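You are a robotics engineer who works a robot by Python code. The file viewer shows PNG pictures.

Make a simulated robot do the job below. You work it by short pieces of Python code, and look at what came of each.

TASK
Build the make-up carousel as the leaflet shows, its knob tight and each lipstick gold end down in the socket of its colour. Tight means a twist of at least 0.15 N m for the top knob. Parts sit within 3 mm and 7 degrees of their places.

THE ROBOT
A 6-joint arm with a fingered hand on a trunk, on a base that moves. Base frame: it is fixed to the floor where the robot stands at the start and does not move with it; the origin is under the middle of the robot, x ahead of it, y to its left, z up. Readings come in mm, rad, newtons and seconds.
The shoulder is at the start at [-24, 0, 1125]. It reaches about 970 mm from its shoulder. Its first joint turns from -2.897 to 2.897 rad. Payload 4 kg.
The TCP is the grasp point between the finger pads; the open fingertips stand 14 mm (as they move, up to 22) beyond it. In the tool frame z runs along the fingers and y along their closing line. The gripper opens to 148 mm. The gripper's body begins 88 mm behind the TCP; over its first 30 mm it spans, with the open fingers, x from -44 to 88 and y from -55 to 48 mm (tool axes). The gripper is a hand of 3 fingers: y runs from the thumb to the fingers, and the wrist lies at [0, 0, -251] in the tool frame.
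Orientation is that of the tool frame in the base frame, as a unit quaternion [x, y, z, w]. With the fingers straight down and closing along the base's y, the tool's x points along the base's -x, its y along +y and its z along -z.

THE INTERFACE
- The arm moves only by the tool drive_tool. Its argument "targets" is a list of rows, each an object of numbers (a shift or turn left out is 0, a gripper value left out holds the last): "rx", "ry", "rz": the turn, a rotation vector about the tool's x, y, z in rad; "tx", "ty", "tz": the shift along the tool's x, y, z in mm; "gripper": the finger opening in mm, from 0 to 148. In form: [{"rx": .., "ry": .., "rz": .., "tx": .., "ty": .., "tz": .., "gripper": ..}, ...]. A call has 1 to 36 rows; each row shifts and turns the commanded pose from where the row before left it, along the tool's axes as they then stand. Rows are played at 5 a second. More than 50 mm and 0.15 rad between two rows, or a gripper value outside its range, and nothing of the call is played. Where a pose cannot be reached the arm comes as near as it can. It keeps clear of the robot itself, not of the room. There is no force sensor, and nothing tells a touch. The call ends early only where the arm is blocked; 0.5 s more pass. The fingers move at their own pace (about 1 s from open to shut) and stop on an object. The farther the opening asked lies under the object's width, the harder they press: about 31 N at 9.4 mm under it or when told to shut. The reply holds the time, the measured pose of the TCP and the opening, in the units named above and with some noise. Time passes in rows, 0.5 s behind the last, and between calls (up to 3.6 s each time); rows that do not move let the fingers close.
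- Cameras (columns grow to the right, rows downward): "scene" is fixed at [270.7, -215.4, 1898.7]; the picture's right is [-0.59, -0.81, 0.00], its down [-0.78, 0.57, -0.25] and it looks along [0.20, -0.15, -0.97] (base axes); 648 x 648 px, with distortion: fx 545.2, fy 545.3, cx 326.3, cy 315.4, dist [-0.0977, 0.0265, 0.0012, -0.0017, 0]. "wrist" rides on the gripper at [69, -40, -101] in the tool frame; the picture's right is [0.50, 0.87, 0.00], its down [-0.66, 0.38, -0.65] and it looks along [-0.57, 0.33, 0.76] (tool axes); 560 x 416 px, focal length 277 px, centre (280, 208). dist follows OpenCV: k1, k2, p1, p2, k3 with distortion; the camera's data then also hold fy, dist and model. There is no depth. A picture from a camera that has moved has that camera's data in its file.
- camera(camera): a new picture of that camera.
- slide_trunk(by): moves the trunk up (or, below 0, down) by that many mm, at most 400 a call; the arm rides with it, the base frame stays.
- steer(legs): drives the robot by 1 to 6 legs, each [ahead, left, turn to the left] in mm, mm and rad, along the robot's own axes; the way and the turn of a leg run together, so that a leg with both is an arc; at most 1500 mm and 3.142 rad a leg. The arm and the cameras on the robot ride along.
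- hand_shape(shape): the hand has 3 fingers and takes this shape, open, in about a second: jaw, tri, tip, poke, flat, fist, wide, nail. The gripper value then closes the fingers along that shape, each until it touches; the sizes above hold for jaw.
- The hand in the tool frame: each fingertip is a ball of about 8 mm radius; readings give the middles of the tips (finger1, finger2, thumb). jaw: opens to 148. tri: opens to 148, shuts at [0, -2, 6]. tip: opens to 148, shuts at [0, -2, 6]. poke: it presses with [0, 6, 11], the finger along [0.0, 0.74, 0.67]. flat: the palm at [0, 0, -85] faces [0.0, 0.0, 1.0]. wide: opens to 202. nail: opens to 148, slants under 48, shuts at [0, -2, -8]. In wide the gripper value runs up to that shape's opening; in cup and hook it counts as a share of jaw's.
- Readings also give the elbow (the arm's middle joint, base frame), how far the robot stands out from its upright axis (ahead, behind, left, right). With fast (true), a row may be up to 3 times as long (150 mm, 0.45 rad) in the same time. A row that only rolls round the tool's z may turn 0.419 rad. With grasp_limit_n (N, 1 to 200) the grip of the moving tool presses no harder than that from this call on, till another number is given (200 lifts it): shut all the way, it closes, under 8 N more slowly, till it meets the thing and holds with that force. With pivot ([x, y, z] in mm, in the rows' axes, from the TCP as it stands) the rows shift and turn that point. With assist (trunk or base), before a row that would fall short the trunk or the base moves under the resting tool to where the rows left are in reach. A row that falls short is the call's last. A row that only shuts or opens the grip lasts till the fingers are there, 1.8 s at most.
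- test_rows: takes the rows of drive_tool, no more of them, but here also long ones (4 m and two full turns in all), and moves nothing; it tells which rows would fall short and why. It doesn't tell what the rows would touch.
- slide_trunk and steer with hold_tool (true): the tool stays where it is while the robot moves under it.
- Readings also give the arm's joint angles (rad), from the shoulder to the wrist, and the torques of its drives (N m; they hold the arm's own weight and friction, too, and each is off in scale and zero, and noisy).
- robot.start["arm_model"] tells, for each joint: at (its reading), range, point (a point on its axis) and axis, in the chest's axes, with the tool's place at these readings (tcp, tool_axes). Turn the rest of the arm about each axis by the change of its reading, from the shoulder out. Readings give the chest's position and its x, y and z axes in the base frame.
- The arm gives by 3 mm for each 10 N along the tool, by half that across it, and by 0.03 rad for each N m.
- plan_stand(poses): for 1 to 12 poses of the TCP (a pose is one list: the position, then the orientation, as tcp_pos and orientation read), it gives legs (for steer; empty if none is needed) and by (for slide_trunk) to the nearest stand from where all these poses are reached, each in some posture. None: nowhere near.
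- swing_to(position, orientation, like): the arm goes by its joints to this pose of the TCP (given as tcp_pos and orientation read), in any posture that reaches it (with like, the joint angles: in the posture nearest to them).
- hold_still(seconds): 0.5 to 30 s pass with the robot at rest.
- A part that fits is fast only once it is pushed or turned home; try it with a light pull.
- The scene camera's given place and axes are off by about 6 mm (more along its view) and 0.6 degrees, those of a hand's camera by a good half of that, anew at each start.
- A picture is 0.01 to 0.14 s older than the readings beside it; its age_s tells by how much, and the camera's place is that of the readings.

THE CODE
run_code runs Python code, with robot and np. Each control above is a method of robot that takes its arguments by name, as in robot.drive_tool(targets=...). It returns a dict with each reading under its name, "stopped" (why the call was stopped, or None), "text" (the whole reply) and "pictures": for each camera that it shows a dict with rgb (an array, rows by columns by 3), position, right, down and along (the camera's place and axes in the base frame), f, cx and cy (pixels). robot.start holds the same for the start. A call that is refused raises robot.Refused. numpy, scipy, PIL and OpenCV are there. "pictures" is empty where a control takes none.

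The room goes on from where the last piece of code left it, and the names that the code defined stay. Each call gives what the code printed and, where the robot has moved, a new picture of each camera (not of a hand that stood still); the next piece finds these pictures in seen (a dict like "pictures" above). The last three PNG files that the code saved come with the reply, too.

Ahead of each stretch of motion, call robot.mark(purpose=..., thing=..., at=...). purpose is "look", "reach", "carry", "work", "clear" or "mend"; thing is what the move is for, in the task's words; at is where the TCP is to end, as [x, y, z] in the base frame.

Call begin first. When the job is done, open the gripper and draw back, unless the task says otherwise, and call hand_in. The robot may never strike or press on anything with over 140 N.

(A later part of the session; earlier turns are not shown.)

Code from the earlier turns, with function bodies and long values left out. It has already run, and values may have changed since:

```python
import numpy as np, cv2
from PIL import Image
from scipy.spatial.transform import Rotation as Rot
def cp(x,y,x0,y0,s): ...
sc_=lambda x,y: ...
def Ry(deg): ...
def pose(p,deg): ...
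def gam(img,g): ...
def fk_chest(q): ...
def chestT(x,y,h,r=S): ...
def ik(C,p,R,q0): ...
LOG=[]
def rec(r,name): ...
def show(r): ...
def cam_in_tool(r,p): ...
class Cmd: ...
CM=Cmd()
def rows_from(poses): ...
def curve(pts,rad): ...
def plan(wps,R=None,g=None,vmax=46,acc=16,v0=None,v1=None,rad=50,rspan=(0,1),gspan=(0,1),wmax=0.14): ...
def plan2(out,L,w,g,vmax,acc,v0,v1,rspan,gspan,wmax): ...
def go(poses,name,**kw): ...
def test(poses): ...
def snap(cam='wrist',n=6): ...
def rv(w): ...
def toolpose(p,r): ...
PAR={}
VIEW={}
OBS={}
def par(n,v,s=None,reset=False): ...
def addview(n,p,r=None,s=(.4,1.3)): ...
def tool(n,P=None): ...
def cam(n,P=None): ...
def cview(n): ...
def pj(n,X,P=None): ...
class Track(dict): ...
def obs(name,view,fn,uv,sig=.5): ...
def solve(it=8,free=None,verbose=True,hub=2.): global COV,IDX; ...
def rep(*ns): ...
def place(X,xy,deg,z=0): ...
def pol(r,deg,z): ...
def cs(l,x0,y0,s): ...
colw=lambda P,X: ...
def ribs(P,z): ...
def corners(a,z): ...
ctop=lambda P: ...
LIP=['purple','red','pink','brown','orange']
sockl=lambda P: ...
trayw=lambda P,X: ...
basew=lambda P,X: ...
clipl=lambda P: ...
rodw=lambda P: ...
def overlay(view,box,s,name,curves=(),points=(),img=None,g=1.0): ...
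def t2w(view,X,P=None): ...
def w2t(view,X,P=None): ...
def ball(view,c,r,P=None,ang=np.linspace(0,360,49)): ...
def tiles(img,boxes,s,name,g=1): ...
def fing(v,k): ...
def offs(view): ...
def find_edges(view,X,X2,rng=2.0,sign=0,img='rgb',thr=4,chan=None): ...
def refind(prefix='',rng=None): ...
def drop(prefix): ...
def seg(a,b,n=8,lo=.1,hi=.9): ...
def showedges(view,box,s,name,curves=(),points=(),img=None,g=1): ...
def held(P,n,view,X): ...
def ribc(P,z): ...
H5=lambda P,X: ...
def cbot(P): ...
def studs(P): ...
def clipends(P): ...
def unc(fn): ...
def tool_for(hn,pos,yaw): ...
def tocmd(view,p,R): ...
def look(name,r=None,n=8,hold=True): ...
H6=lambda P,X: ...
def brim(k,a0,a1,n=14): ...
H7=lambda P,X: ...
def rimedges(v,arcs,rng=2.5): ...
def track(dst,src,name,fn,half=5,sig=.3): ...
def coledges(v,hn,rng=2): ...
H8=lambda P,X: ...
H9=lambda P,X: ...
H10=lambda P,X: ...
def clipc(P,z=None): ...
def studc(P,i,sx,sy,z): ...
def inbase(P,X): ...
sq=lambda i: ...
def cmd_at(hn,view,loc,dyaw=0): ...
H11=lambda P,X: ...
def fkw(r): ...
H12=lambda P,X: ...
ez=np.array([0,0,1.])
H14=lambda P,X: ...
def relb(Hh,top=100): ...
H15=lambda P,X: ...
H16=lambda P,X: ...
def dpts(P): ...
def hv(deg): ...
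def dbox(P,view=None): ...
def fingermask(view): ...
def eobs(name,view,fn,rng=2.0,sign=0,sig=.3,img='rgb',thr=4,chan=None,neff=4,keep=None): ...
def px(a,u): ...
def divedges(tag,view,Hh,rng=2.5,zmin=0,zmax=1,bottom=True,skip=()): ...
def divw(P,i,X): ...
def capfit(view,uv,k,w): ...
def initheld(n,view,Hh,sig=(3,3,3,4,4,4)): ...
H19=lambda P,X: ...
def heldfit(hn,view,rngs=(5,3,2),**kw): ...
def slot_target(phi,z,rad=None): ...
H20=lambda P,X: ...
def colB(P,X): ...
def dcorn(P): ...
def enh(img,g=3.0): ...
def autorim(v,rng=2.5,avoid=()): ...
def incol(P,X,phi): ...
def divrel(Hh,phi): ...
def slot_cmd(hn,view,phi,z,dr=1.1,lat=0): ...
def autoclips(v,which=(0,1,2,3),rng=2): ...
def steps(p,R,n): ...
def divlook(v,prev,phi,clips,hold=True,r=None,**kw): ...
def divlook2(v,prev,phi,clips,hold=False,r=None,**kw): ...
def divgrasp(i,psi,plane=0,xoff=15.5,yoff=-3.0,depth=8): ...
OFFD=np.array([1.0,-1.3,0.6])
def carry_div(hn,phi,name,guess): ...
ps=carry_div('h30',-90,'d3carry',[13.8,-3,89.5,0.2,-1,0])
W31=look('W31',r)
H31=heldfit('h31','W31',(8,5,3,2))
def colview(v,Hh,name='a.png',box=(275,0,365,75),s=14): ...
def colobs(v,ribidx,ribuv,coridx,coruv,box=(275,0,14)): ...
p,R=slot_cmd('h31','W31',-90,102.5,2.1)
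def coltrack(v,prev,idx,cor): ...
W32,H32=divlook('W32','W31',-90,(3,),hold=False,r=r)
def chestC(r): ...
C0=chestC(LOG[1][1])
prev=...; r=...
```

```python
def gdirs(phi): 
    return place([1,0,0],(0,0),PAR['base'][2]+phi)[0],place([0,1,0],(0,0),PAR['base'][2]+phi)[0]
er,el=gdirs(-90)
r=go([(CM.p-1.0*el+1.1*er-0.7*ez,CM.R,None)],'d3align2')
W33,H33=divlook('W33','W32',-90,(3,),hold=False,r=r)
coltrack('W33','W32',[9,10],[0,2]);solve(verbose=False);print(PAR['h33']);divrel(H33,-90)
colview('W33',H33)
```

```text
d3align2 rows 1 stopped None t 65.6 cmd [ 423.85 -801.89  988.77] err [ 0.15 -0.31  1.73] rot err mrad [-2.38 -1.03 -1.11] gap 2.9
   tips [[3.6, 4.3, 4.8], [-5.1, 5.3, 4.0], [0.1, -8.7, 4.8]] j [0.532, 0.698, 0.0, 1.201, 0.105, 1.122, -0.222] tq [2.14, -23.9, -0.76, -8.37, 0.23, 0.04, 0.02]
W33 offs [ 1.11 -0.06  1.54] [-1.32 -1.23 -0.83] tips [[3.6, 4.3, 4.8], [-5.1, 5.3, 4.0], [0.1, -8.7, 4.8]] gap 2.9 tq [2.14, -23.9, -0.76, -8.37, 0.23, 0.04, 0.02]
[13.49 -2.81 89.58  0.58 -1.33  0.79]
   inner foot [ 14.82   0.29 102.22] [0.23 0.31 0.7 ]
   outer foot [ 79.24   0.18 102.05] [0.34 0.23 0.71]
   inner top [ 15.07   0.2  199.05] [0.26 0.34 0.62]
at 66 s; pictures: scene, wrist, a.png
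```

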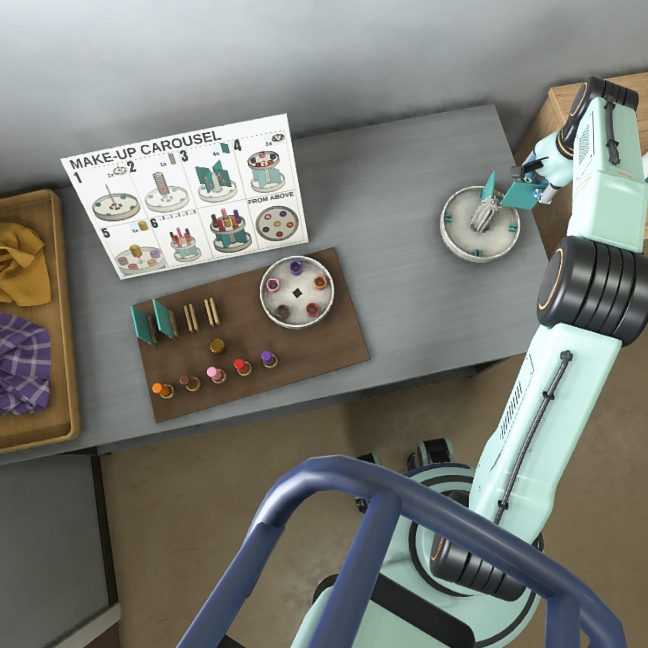

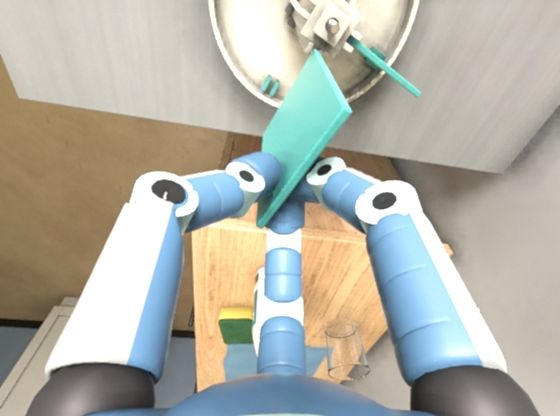

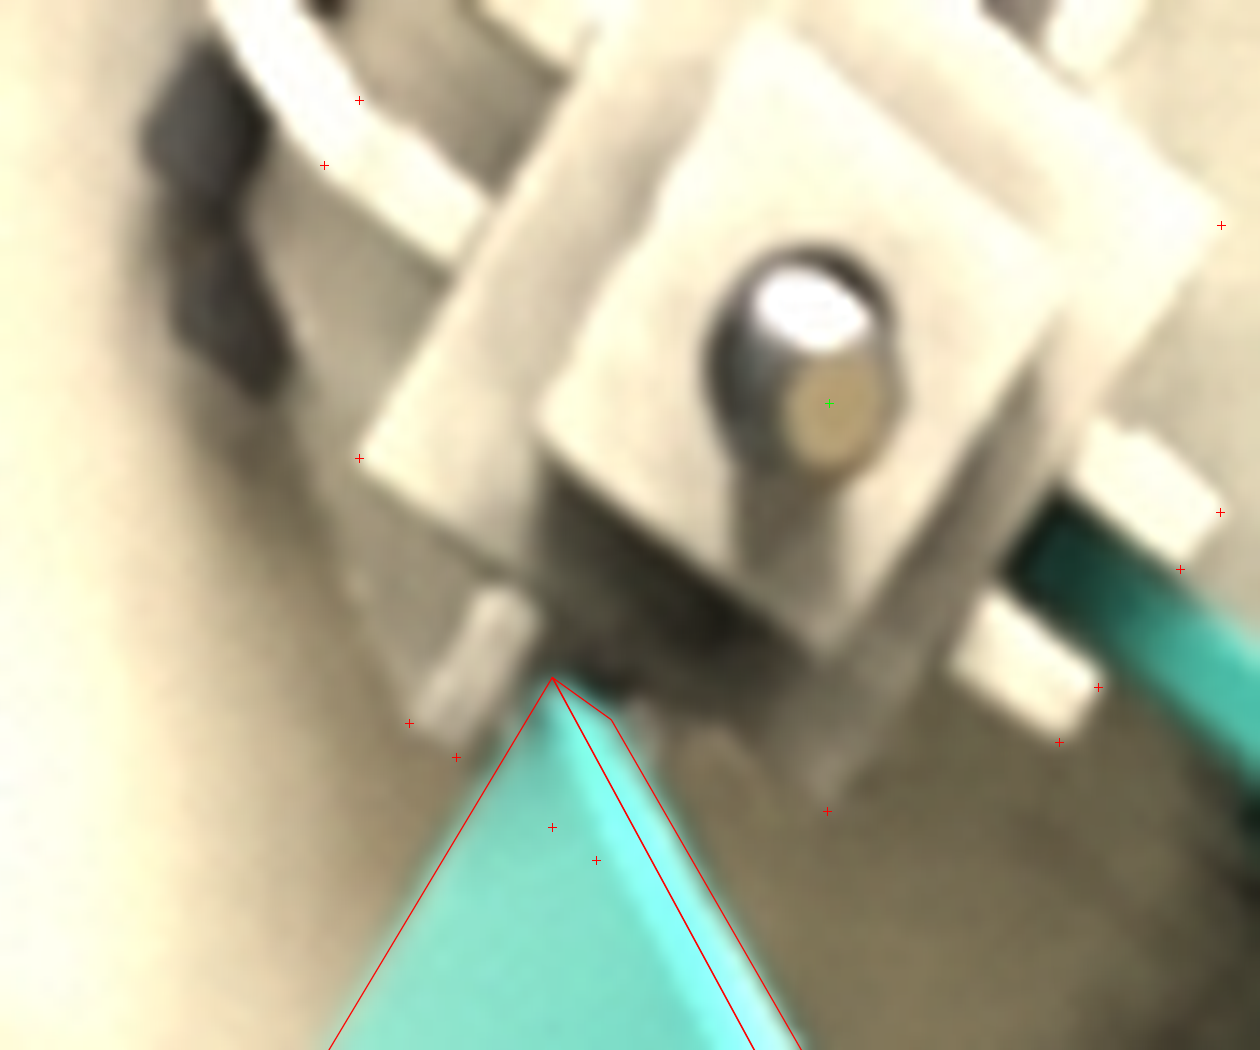

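```python
p0=CM.p-0.25*el
r=go([(p0-z*ez,CM.R,None) for z in (1,3,5.5,8)],'d3start')
W34,H34=divlook('W34','W33',-90,(3,),hold=False,r=r)
solve(verbose=False);print(PAR['h34']);divrel(H34,-90)
colview('W34',H34)
```

```text
d3start rows 4 stopped None t 66.8 cmd [ 423.67 -801.72  980.77] err [ 1.73 -0.38  0.93] rot err mrad [-2.38 -1.03 -1.11] gap 2.9
   tips [[3.6, 4.3, 4.8], [-5.1, 5.3, 4.0], [0.1, -8.7, 4.8]] j [0.531, 0.709, 0.0, 1.211, 0.105, 1.103, -0.223] tq [1.32, -23.1, -0.86, -8.77, 0.15, 0.16, 0.1]
W34 offs [ 1.5  -0.43  0.57] [-2.06 -1.08 -0.17] tips [[3.6, 4.3, 4.8], [-5.1, 5.3, 4.0], [0.1, -8.7, 4.8]] gap 2.9 tq [1.32, -23.1, -0.86, -8.77, 0.15, 0.16, 0.1]
[13.45 -2.74 89.52  0.54 -1.26  0.84]
   inner foot [14.81  0.22 93.17] [0.32 0.34 0.71]
   outer foot [79.29  0.14 92.97] [0.37 0.25 0.72]
   inner top [ 15.13   0.09 189.96] [0.35 0.39 0.63]
at 67 s; pictures: scene, wrist, a.png
```

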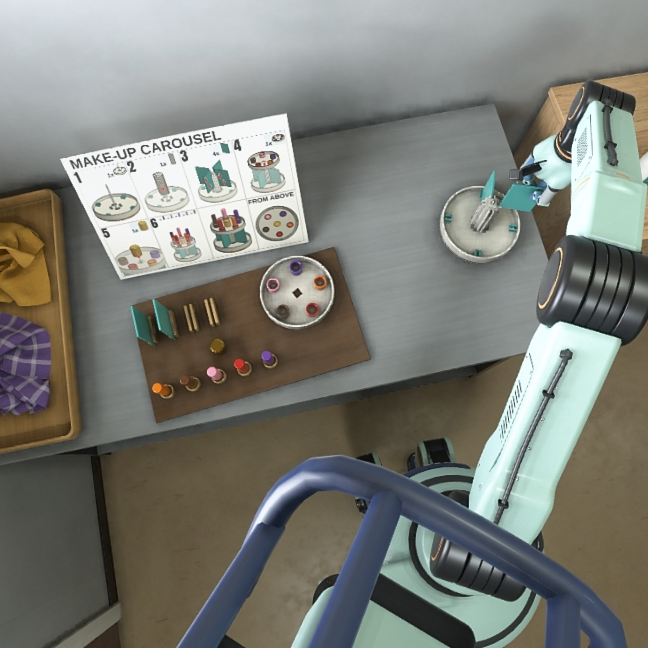

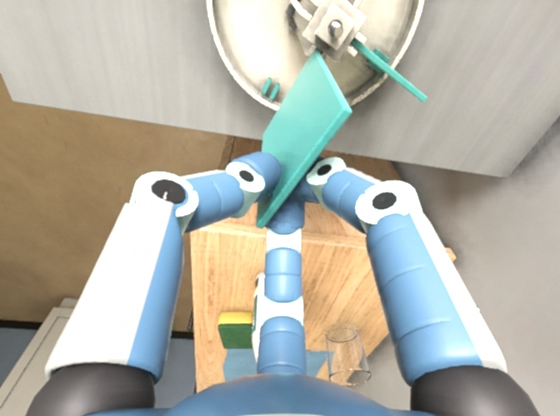

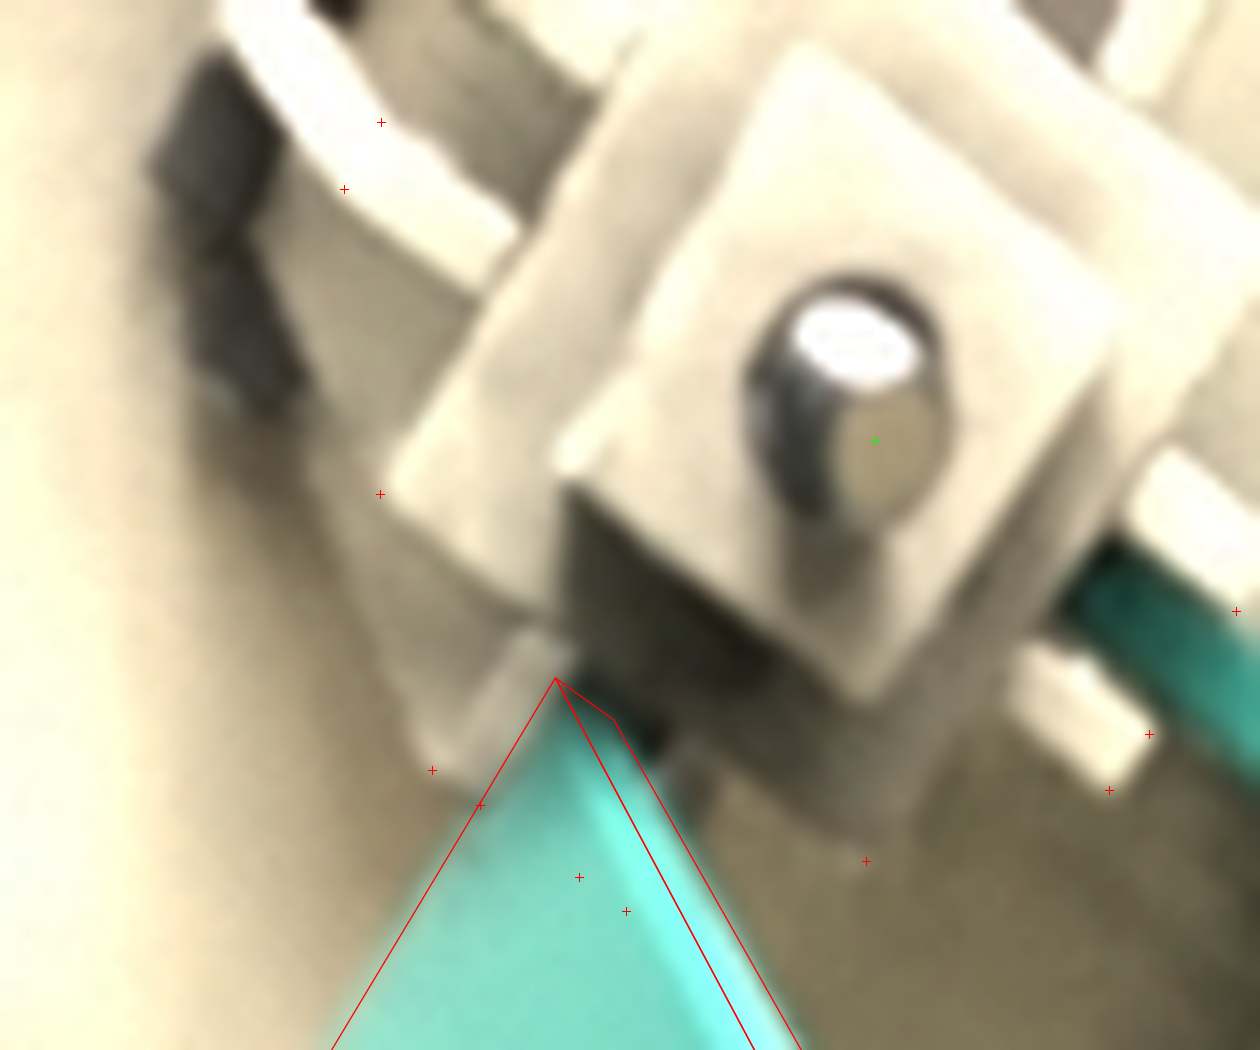

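```python
ps=plan([CM.p-0.2*er-82*ez],vmax=20,acc=6)
r=go(ps,'d3slide')
def lowlook(v,hn,phi,r,clips=()):
    w=look(v,r,hold=False);autorim(v);autoclips(v,clips);solve(free=['vt_'+v,'vr_'+v],verbose=False)
    n='h'+v[1:];par(n,PAR[hn],(.3,1,.3,.7,.2,.7),True);Hh=heldfit(n,v,(3,2),skip=('2-+','2--'));solve(verbose=False);print(PAR[n]);divrel(Hh,phi)
    showedges(v,(180,0,420,240),4.5,'b.png',[Hh(PAR,dbox(PAR))],[basew(PAR,clipc(PAR)),rodw(PAR)[1:]],img=w['dark']);return Hh
H35=lowlook('W35','h34',-90,r)
```

```text
d3slide rows 7 stopped None t 68.5 cmd [ 423.81 -801.58  898.77] err [ 1.09  0.48 -0.27] rot err mrad [-2.38 -1.03 -1.11] gap 2.9
   tips [[3.6, 4.3, 4.8], [-5.1, 5.3, 4.0], [0.1, -8.7, 4.8]] j [0.522, 0.815, 0.0, 1.258, 0.115, 0.949, -0.234] tq [2.02, -24.85, -0.52, -7.57, 0.18, 0.01, 0.02]
W35 offs [ 1.23 -0.14 -0.53] [-1.58  0.82 -0.94] tips [[3.6, 4.3, 4.8], [-5.1, 5.3, 4.0], [0.1, -8.7, 4.8]] gap 2.9 tq [2.02, -24.85, -0.52, -7.57, 0.18, 0.01, 0.02]
[13.3  -2.69 89.48  0.56 -1.18  1.04]
   inner foot [14.88  0.1  10.8 ] [0.44 0.39 0.61]
   outer foot [79.48 -0.27 10.55] [0.35 0.27 0.65]
   inner top [ 15.41   0.07 107.58] [0.44 0.34 0.52]
at 69 s; pictures: scene, wrist, b.png
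```

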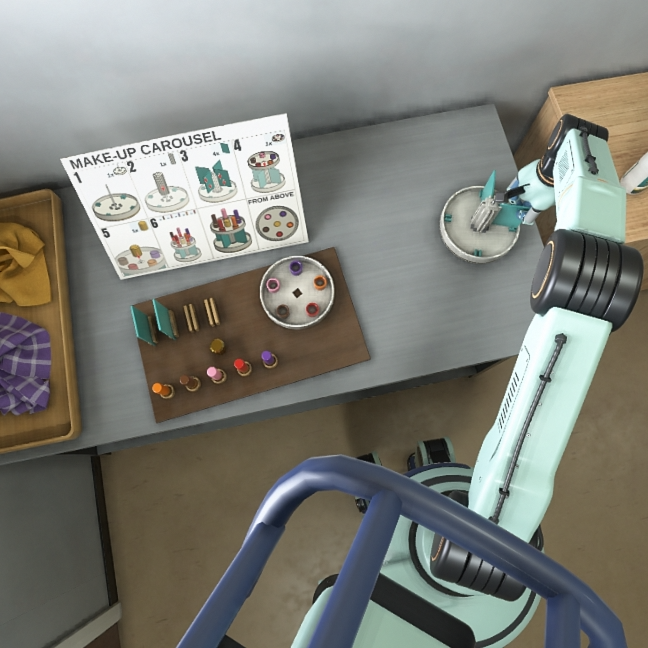

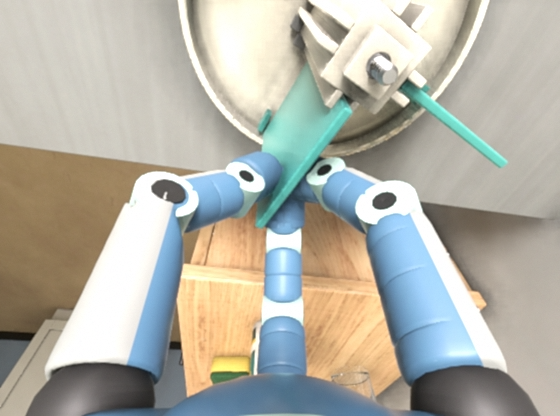

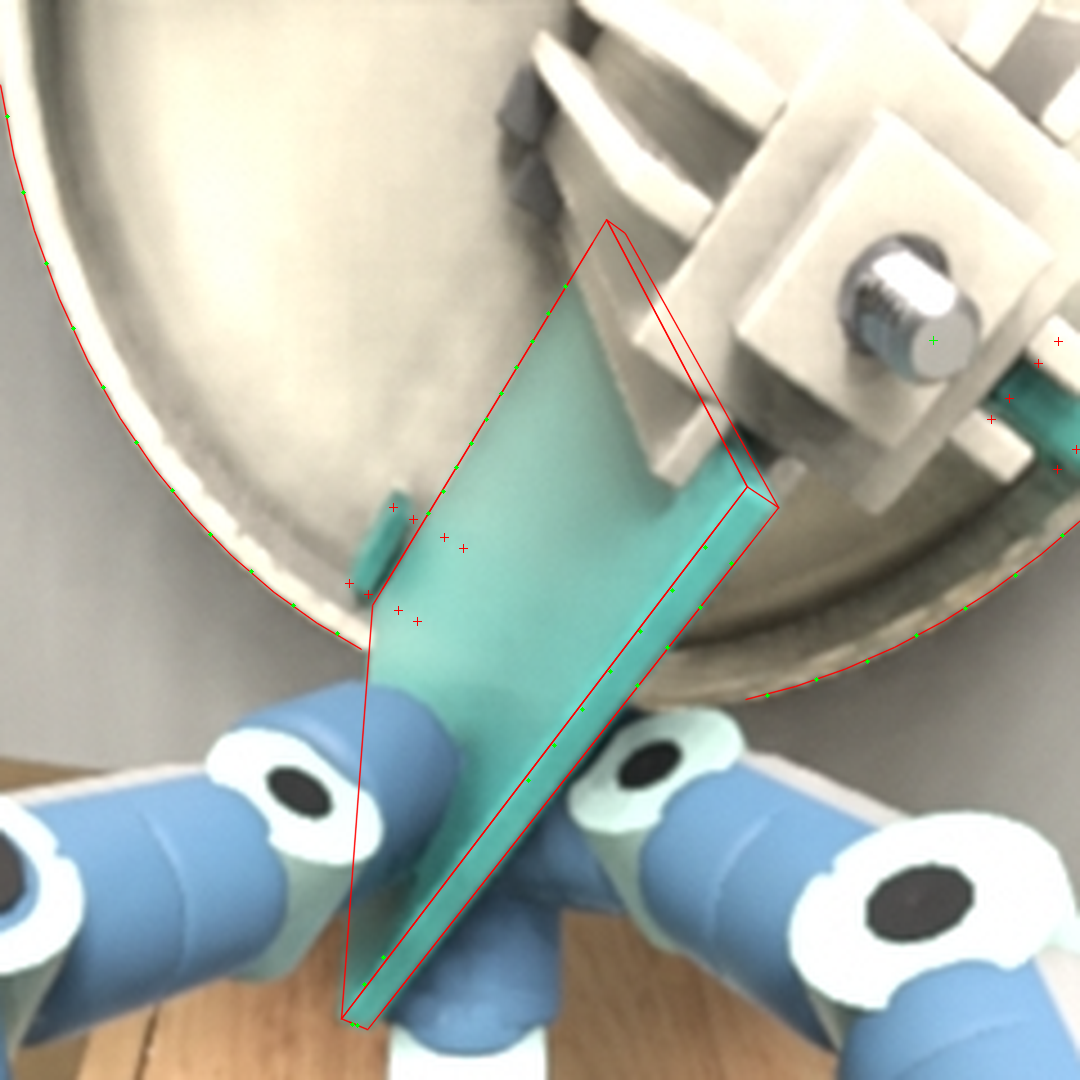

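```python
p0=CM.p+0.2*el-0.5*er
r=go([(p0-z*ez,CM.R,None) for z in (2,5.5,9,11.5,13)],'d3seat')
H36=lowlook('W36','h34',-90,r)
```

```text
d3seat rows 5 stopped None t 69.7 cmd [ 424.31 -801.37  885.77] err [ 0.89 -1.23  2.13] rot err mrad [-0.56 -0.29  1.54] gap 2.7
   tips [[3.6, 4.3, 4.8], [-5.1, 5.3, 4.0], [0.1, -8.7, 4.8]] j [0.522, 0.834, 0.0, 1.258, 0.115, 0.93, -0.234] tq [1.54, -20.48, -0.75, -6.7, 0.09, -0.01, 0.08]
W36 offs [ 1.03 -1.14  0.93] [-1.07 -0.96  0.45] tips [[3.6, 4.3, 4.8], [-5.1, 5.3, 4.0], [0.1, -8.7, 4.8]] gap 2.7 tq [1.54, -20.48, -0.75, -6.7, 0.09, -0.01, 0.08]
[13.27 -2.98 89.44  0.72 -1.17  0.81]
   inner foot [15.23  0.26 -0.08] [0.46 0.41 0.59]
   outer foot [79.81  0.23 -0.44] [0.35 0.27 0.64]
   inner top [15.94  0.4  96.74] [0.44 0.33 0.5 ]
at 70 s; pictures: scene, wrist, b.png
```

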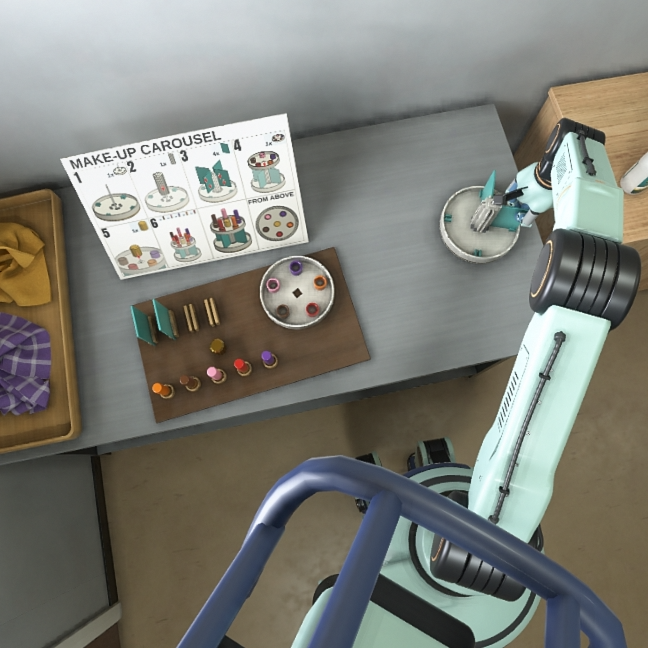

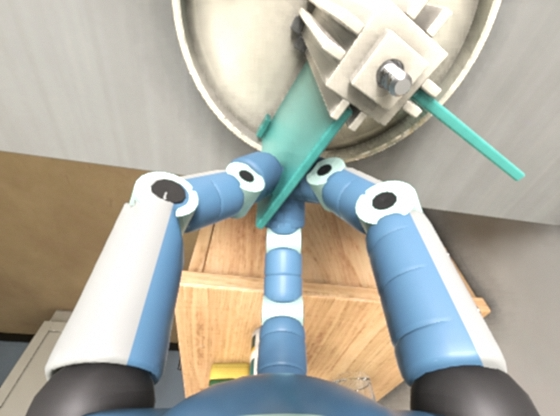

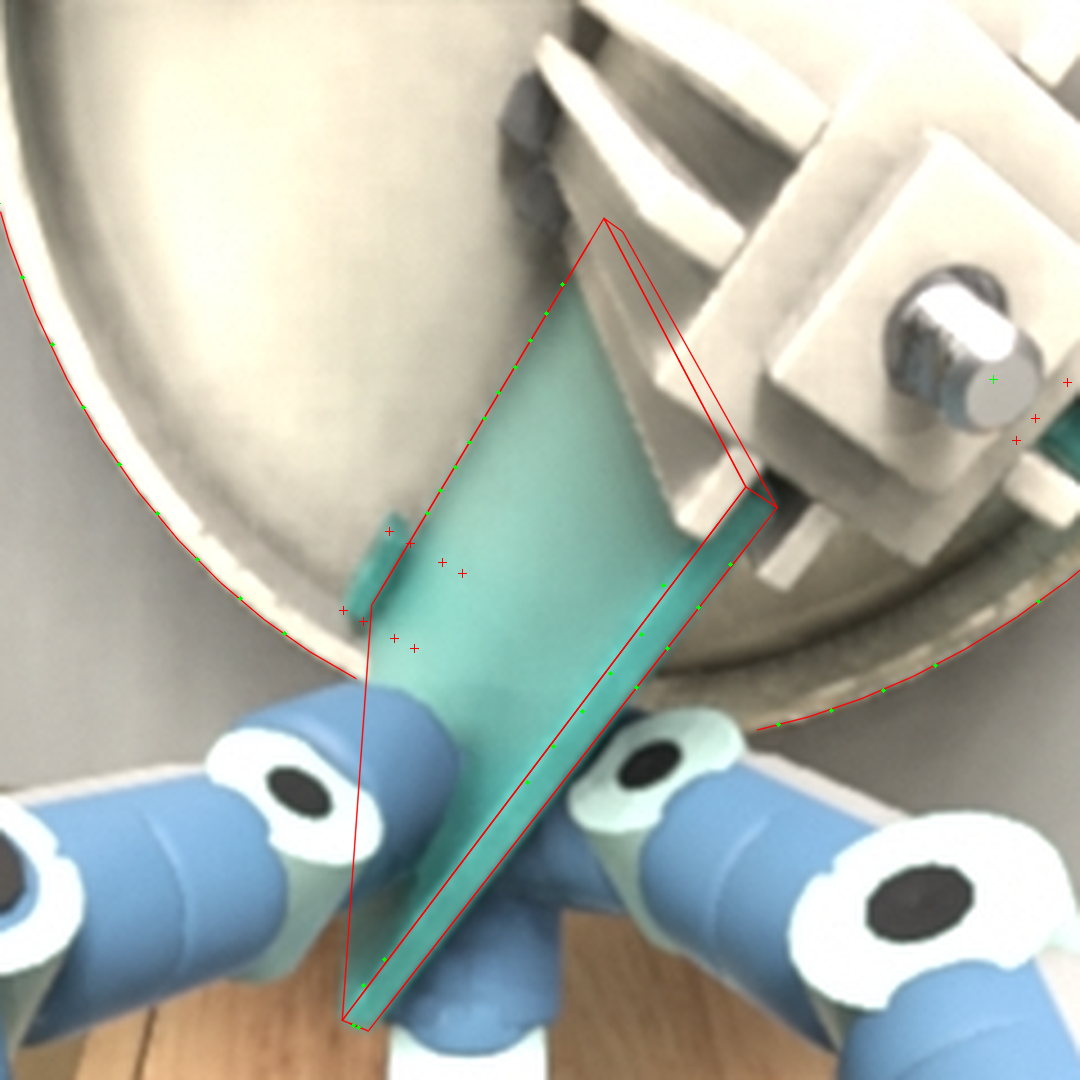

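```python
p0=CM.p+2.3*ez-1.5*er
r=go([(p0,CM.R,None),(p0-0.8*ez,CM.R,None)],'d3in')
robot.mark(purpose='clear',thing='divider',at=[float(p0[0]),float(p0[1]),930])
r=go([(CM.p,CM.R,22.)],'d3open')
W37=look('W37',r,hold=False)
g,Rg=divgrasp(1,-199.3);print(g)
robot.mark(purpose='reach',thing='divider',at=[float(x) for x in g])
ps=plan([p0+[0,0,75],g-OFFD+[0,0,75],g-OFFD+[0,0,30]],R=Rg,g=28,rad=[42,40],rspan=(.1,.85),gspan=(.15,.3),acc=12,v1=2)
test(ps)
r=go(ps,'pred1')
W38=look('W38',r,hold=False)
def divw2(P,i,X): return divw(P,i,np.atleast_2d(X)*[-1,-1,1])
for g_ in (5,2.5):
    divedges('W38 e1','W38',lambda P,X:divw2(P,1,X),g_,bottom=False);solve(verbose=False)
print(w2t('W38',divw2(PAR,1,dpts(PAR))));rep('mt','d1','dl1')
showedges('W38',(220,10,400,240),5,'a.png',[divw2(PAR,2,dbox(PAR))])
```

```text
d3in rows 2 stopped None t 70.2 cmd [ 425.37 -800.31  887.27] err [-0.27 -1.29  0.73] rot err mrad [-1.34  1.56  1.54] gap 2.7
   tips [[3.6, 4.3, 4.8], [-5.1, 5.3, 4.0], [0.1, -8.7, 4.8]] j [0.52, 0.833, 0.0, 1.26, 0.115, 0.93, -0.232] tq [1.28, -23.58, -0.47, -7.37, 0.24, 0.09, 0.08]
d3open rows 1 stopped None t 71.5 cmd [ 425.37 -800.31  887.27] err [-0.27 -1.19  0.23] rot err mrad [ 1.31  0.52 -1.05] gap 22.9
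   tips [[17.1, 10.4, 5.0], [-16.8, 10.9, 6.0], [-0.1, -18.8, 6.3]] j [0.52, 0.833, 0.0, 1.26, 0.115, 0.93, -0.234] tq [2.11, -24.13, -0.81, -7.94, 0.17, 0.1, 0.08]
W37 offs [ 0.03 -1.31 -0.86] [ 0.28 -0.33 -0.77] tips [[17.1, 10.4, 5.0], [-16.8, 10.9, 6.0], [-0.1, -18.8, 6.3]] gap 22.9 tq [2.11, -24.13, -0.81, -7.94, 0.17, 0.1, 0.08]
[679.71 -41.67 875.68]
23 every row is in reach
fingertips at the last pose, as now bent (base frame): [[692.0, -55.0, 901.0], [661.0, -44.0, 900.0], [686.0, -22.0, 900.0]]
pred1 rows 23 stopped None t 76.5 cmd [678.71 -40.37 905.08] err [ 0.99 -0.13  0.52] rot err mrad [-0.67 -3.94 -0.68] gap 28.3
   tips [[18.3, 10.7, 4.8], [-18.4, 10.7, 6.0], [0.4, -22.3, 5.9]] j [-0.82, 1.009, 0.0, 0.888, -0.106, 1.155, 2.344] tq [-1.66, -26.39, -0.34, -8.31, 0.14, -0.06, 0.07]
W38 offs [ 1.35 -0.39  0.37] [-0.89 -2.65 -1.16] tips [[18.3, 10.7, 4.8], [-18.4, 10.7, 6.0], [0.4, -22.3, 5.9]] gap 28.3 tq [-1.66, -26.39, -0.34, -8.31, 0.14, -0.06, 0.07]
[[-16.46  -2.26  21.99]
 [ 48.46  -1.61  22.21]
 [ 48.11   0.8  119.04]
 [-16.81   0.15 118.83]]
mt [-1.39  0.14  1.49] +- [0.19 0.14 0.47]
d1 [694.79 -46.36 -19.94] +- [0.3  0.42 0.19]
dl1 [1.42] +- [0.19]
at 77 s; pictures: scene, wrist, a.png
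```

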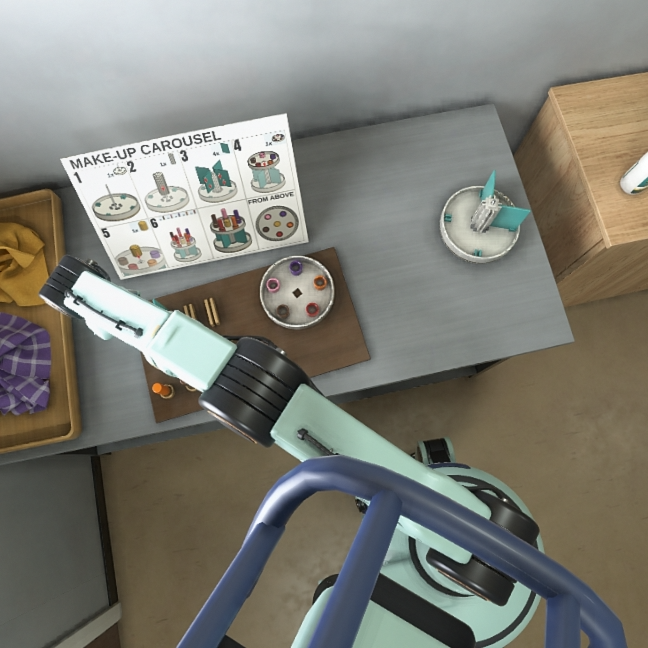

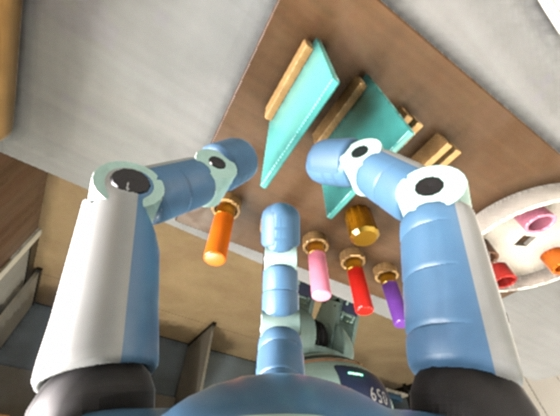

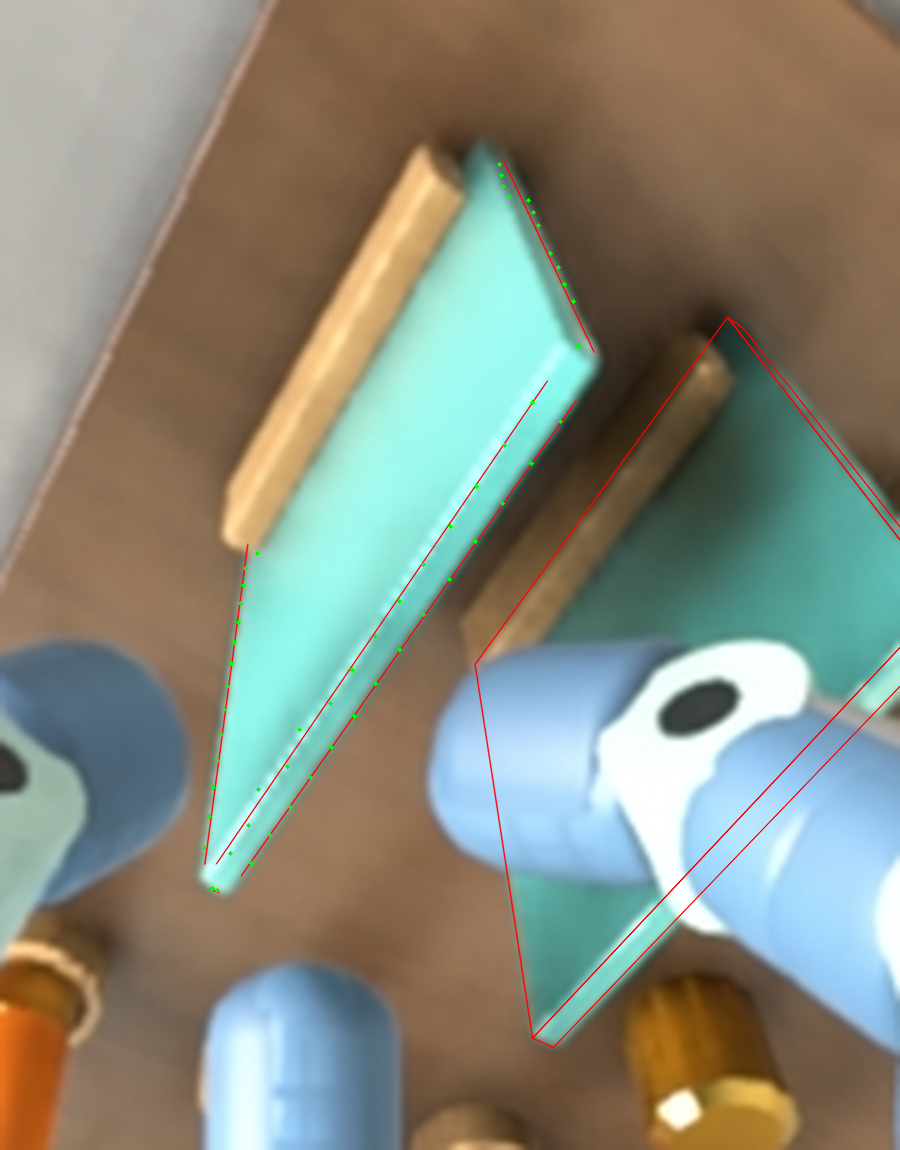

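```python
drop('W38 e1 0-+');drop('W38 e1 2-+')
obs('W38 d1','W38',lambda P:divw2(P,1,dpts(P)[:3]),cs([(215,888),(583,350),(487,143)],220,10,5),.6)
obs('W38 d2','W38',lambda P:divw2(P,2,dpts(P)[[0,2]]),cs([(543,1044),(733,318)],220,10,5),.6)
solve(verbose=False);X=w2t('W38',divw2(PAR,1,dpts(PAR)));print(X);rep('mt','d1','dl1','d2','dl2')
m=X[:2].mean(0);dy=np.degrees(np.arctan2(X[1,1]-X[0,1],X[1,0]-X[0,0]))
tg=CM.p+CM.R.apply([m[0]-15.5,m[1]+2.6,m[2]+8]);Rg=CM.R*Rot.from_euler('z',dy,degrees=True)
ps=plan([tg],R=Rg,g=18,vmax=14,acc=7,gspan=(.5,1))
r=go(ps+[(tg,Rg,0.)],'d1close')
W39=look('W39',r,hold=False)
initheld('h39','W39',lambda P,X:divw2(P,1,X));H39=heldfit('h39','W39',bottom=False);print(PAR['h39'])
showedges('W39',(220,30,400,260),4,'a.png')
overlay('W38',(190,180,420,340),6,'b.png',points=[np.array([np.r_[PAR['l_'+k],PAR['zl']] for k in LIP]),PAR['knob']])
```

```text
[[-16.3   -2.3   21.73]
 [ 48.65  -1.89  21.89]
 [ 48.39   0.43 118.82]
 [-16.56   0.02 118.66]]
mt [-1.37  0.14  1.39] +- [0.18 0.14 0.46]
d1 [694.94 -46.2  -19.72] +- [0.28 0.37 0.18]
dl1 [1.37] +- [0.16]
d2 [680.13 -87.94 -18.93] +- [0.3  0.45 0.39]
dl2 [1.23] +- [0.29]
d1close rows 5 stopped None t 78.5 cmd [679.17 -41.07 875.27] err [2.03 0.37 0.83] rot err mrad [-0.34 -1.97 -2.65] gap 5.7
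   tips [[9.3, 6.3, 5.8], [-8.2, 4.6, 6.3], [0.6, -11.9, 6.3]] j [-0.813, 1.047, 0.0, 0.899, -0.108, 1.107, 2.353] tq [-1.51, -26.01, -0.94, -8.6, 0.12, -0.08, 0.09]
W39 offs [ 0.91 -0.5   0.67] [-1.25 -0.38 -2.8 ] tips [[9.3, 6.3, 5.8], [-8.2, 4.6, 6.3], [0.6, -11.9, 6.3]] gap 5.7 tq [-1.51, -26.01, -0.94, -8.6, 0.12, -0.08, 0.09]
[14.29  2.07 89.   -2.84  0.09  2.88]
at 78 s; pictures: scene, wrist, a.png, b.png
```

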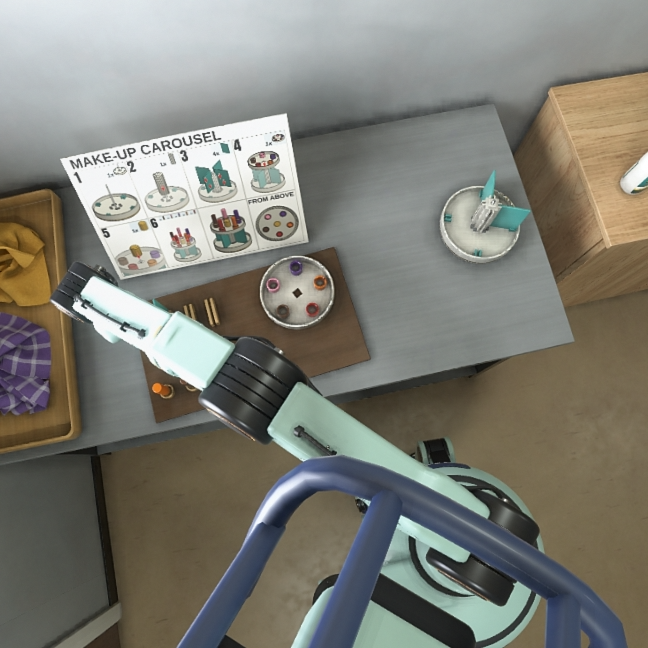

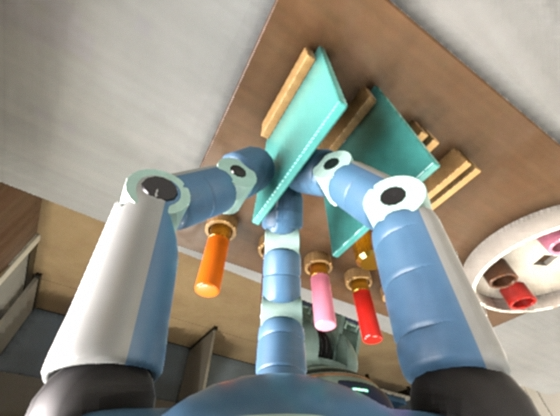

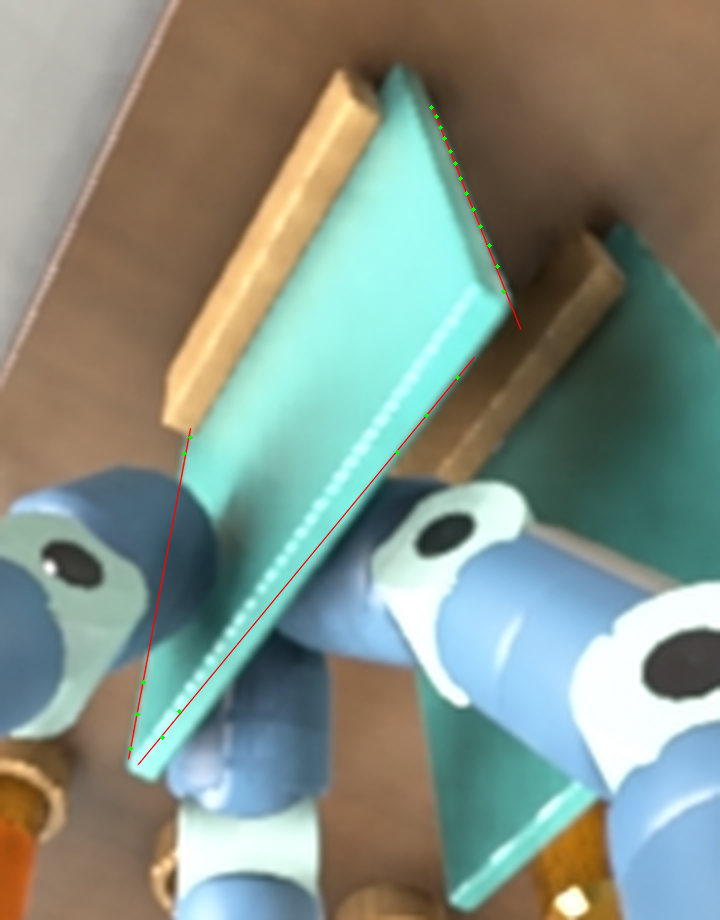

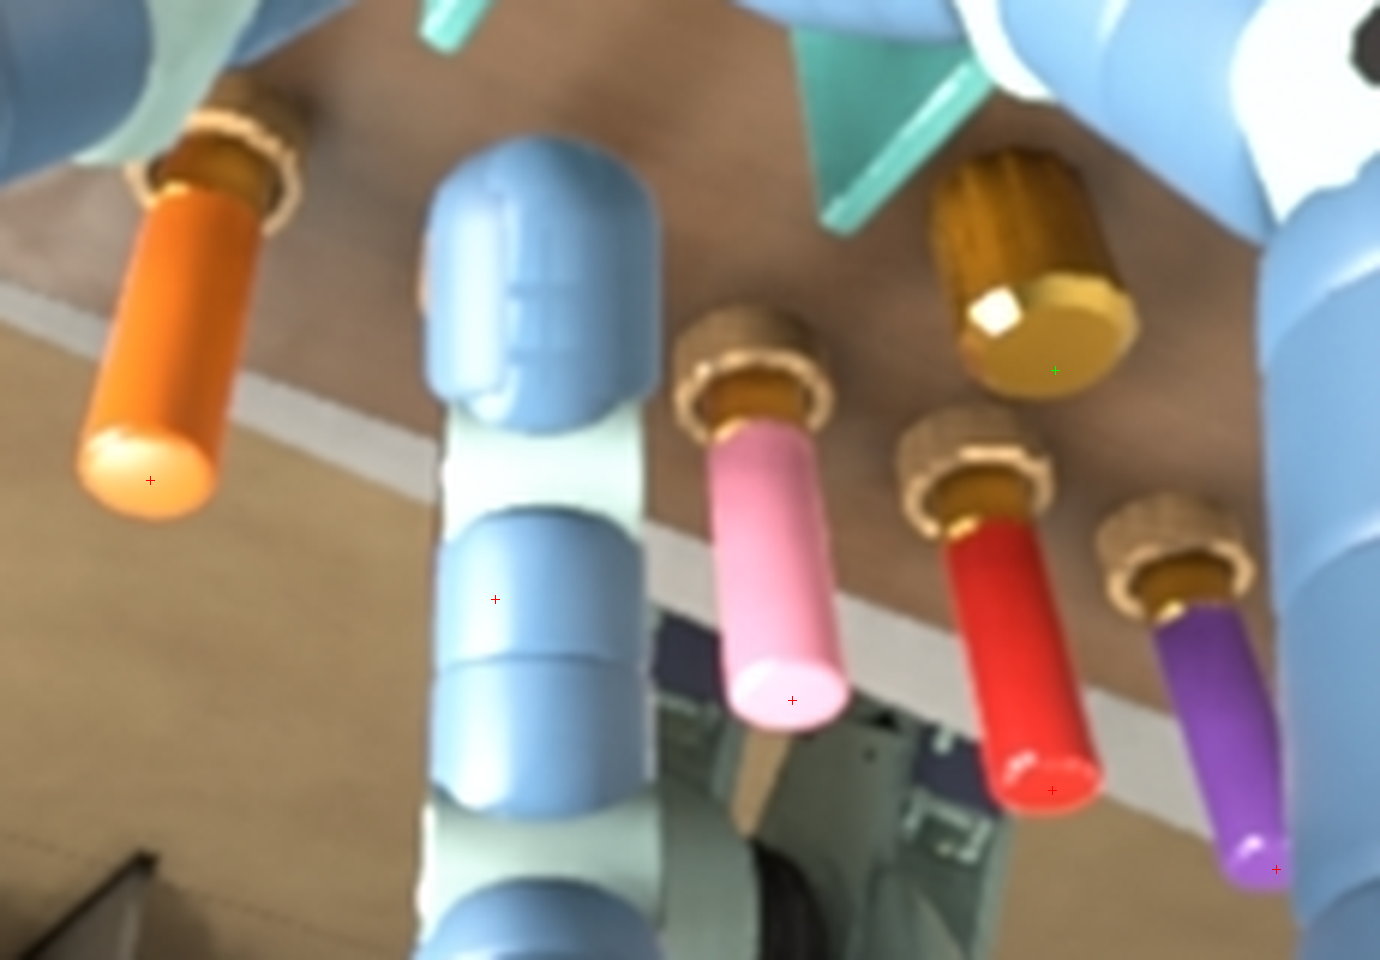

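```python
drop('W39 h')
K=(190,180,6)
for k,uv in (('orange',(148,474)),('pink',(788,694)),('red',(1049,786))):
    obs('W38 l'+k,'W38',lambda P,k=k:np.r_[P['l_'+k],P['zl']],cp(*uv,*K),.4)
obs('W38 knob','W38',lambda P:P['knob'],cp(1052,352,*K),.5)
W40=look('W40')
overlay('W40',(220,30,400,260),5,'a.png',[divw2(PAR,1,dbox(PAR))],img=W40['dark'])
Image.fromarray((fingermask('W40')[...,None]*np.array([120,0,0])+W40['rgb']*.5).astype(np.uint8)).save('b.png')
```

```text
W40 offs [ 0.79 -0.8   0.54] [-2.35  0.98 -2.83] tips [[4.8, 3.3, 4.0], [-4.6, 4.2, 5.0], [0.1, -9.6, 4.9]] gap 4.1 tq [-1.95, -26.31, -0.93, -9.14, 0.18, -0.06, 0.16]
at 79 s; pictures: scene, wrist, a.png, b.png
```

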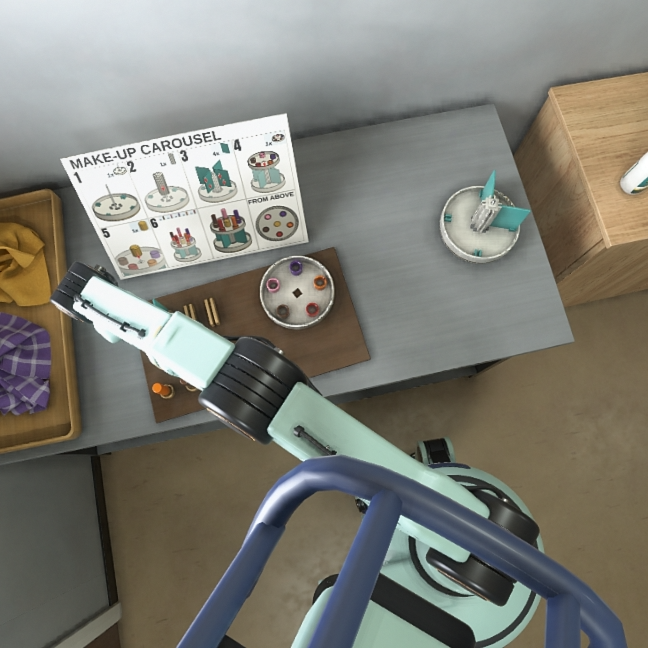

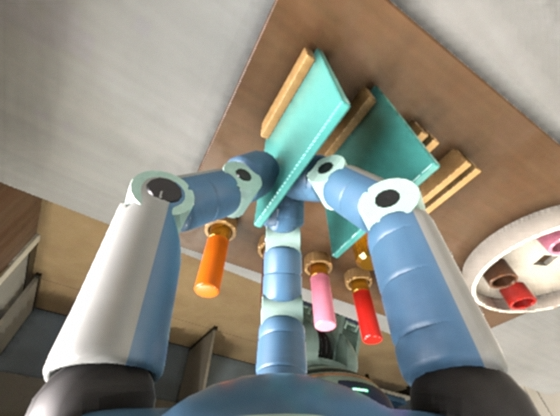

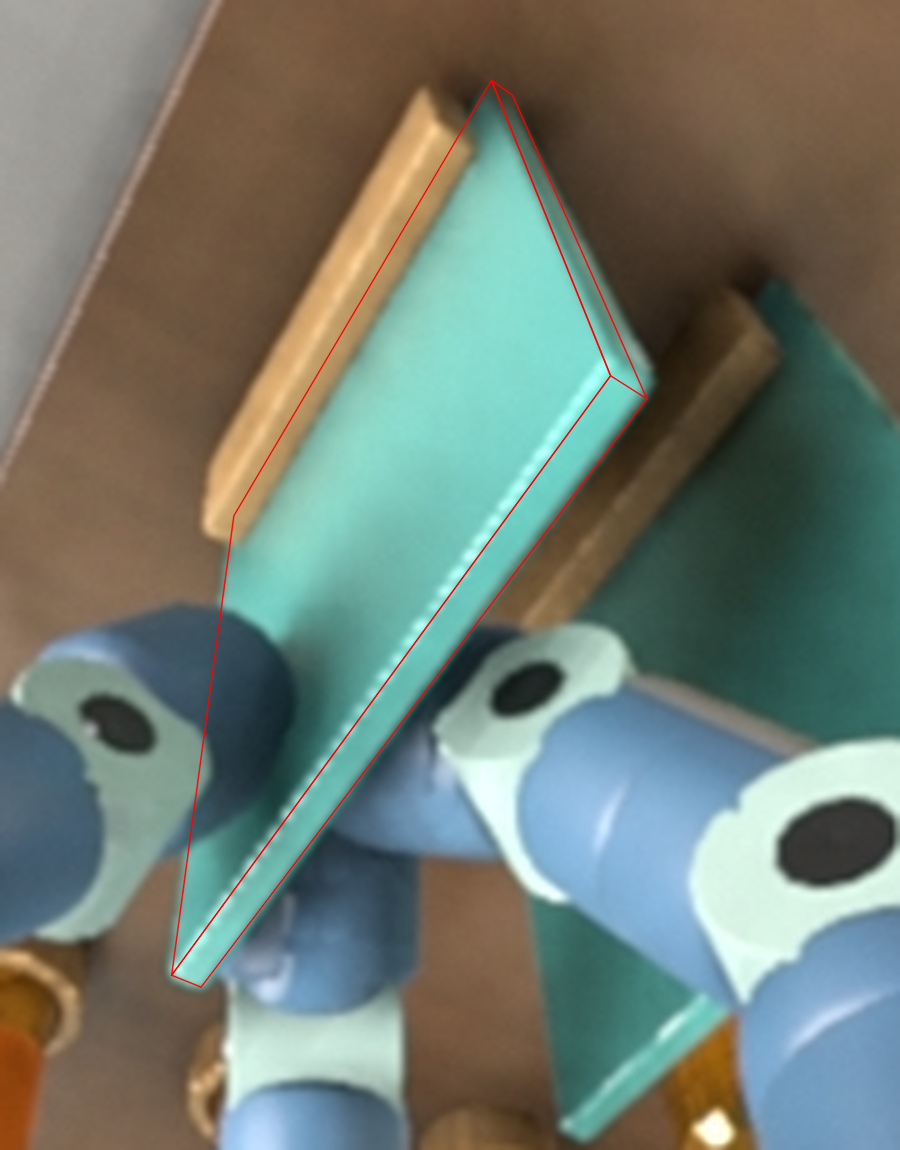

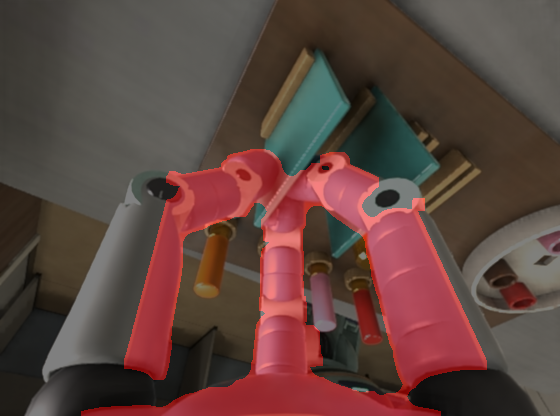

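```python
def carry_div(phi,guess,lift=80,rad0=45):
    par('hg',guess,None,True)
    pos,yw=slot_target(phi,105,PAR['ca'][0]+2.0+PAR['dL'][0]);p,R=tool_for('hg',pos,yw);p=p-np.array([.3,-.3,.8])
    robot.mark(purpose='carry',thing='divider',at=[float(x) for x in p-[0,0,105]])
    d=(CM.p-p)*[1,1,0];d/=np.linalg.norm(d)
    return plan([CM.p+[0,0,lift],p+d*200+[0,0,27],p+[0,0,27],p],R=R,rad=[rad0,100,22],rspan=(.15,.9),acc=11,v1=2)
ps=carry_div(-180,[14.8,-1.5,89.5,-0.7,-.5,0],140,50);test(ps);print([x[0] for x in ps[:8]])
r=go(ps,'d1carry')
W41=look('W41',r,hold=False);par('h41',PAR['hg'],(3,3,2,4,4,4))
autorim('W41');solve(free=['vt_W41','vr_W41'],verbose=False);H41=heldfit('h41','W41',(8,5,3,2));autoclips('W41',(2,));solve(verbose=False);print(PAR['h41']);divrel(H41,-180)
showedges('W41',(195,0,420,240),5,'b.png',[H41(PAR,dbox(PAR))],img=W41['dark'])
colview('W41',H41)
```

```text
23 every row is in reach
fingertips at the last pose, as now bent (base frame): [[423.0, -720.0, 988.0], [416.0, -713.0, 987.0], [429.0, -707.0, 988.0]]
[array([679.17, -41.07, 884.35]), array([679.17, -41.07, 903.82]), array([679.17, -41.07, 933.67]), array([679.01, -41.5 , 973.87]), array([ 671.  ,  -62.39, 1010.09]), array([ 655.28, -103.38, 1015.76]), array([ 639.27, -145.11, 1016.1 ]), array([ 623.27, -186.84, 1016.43])]
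d1carry rows 23 stopped None t 84.1 cmd [ 421.38 -713.25  992.12] err [1.12 1.05 0.98] rot err mrad [-1.48  1.44  0.22] gap 4.2
   tips [[3.6, 3.8, 3.8], [-4.6, 4.2, 5.0], [0.3, -7.9, 4.9]] j [0.433, 0.504, 0.0, 1.546, 0.08, 0.965, 1.463] tq [1.53, -19.69, -0.9, -8.31, 0.07, -0.04, 0.1]
W41 offs [0.74 0.44 0.66] [-1.55  1.18 -0.12] tips [[3.6, 3.8, 3.8], [-4.6, 4.2, 5.0], [0.3, -7.9, 4.9]] gap 4.2 tq [1.53, -19.69, -0.9, -8.31, 0.07, -0.04, 0.1]
[13.39 -2.97 89.54  0.5  -1.27  0.8 ]
   inner foot [ 16.29  -1.36 103.98] [0.34 0.33 0.67]
   outer foot [ 81.11  -3.   104.84] [0.33 0.23 0.68]
   inner top [ 14.99   0.54 201.04] [0.39 0.38 0.6 ]
at 84 s; pictures: scene, wrist, b.png, a.png
```

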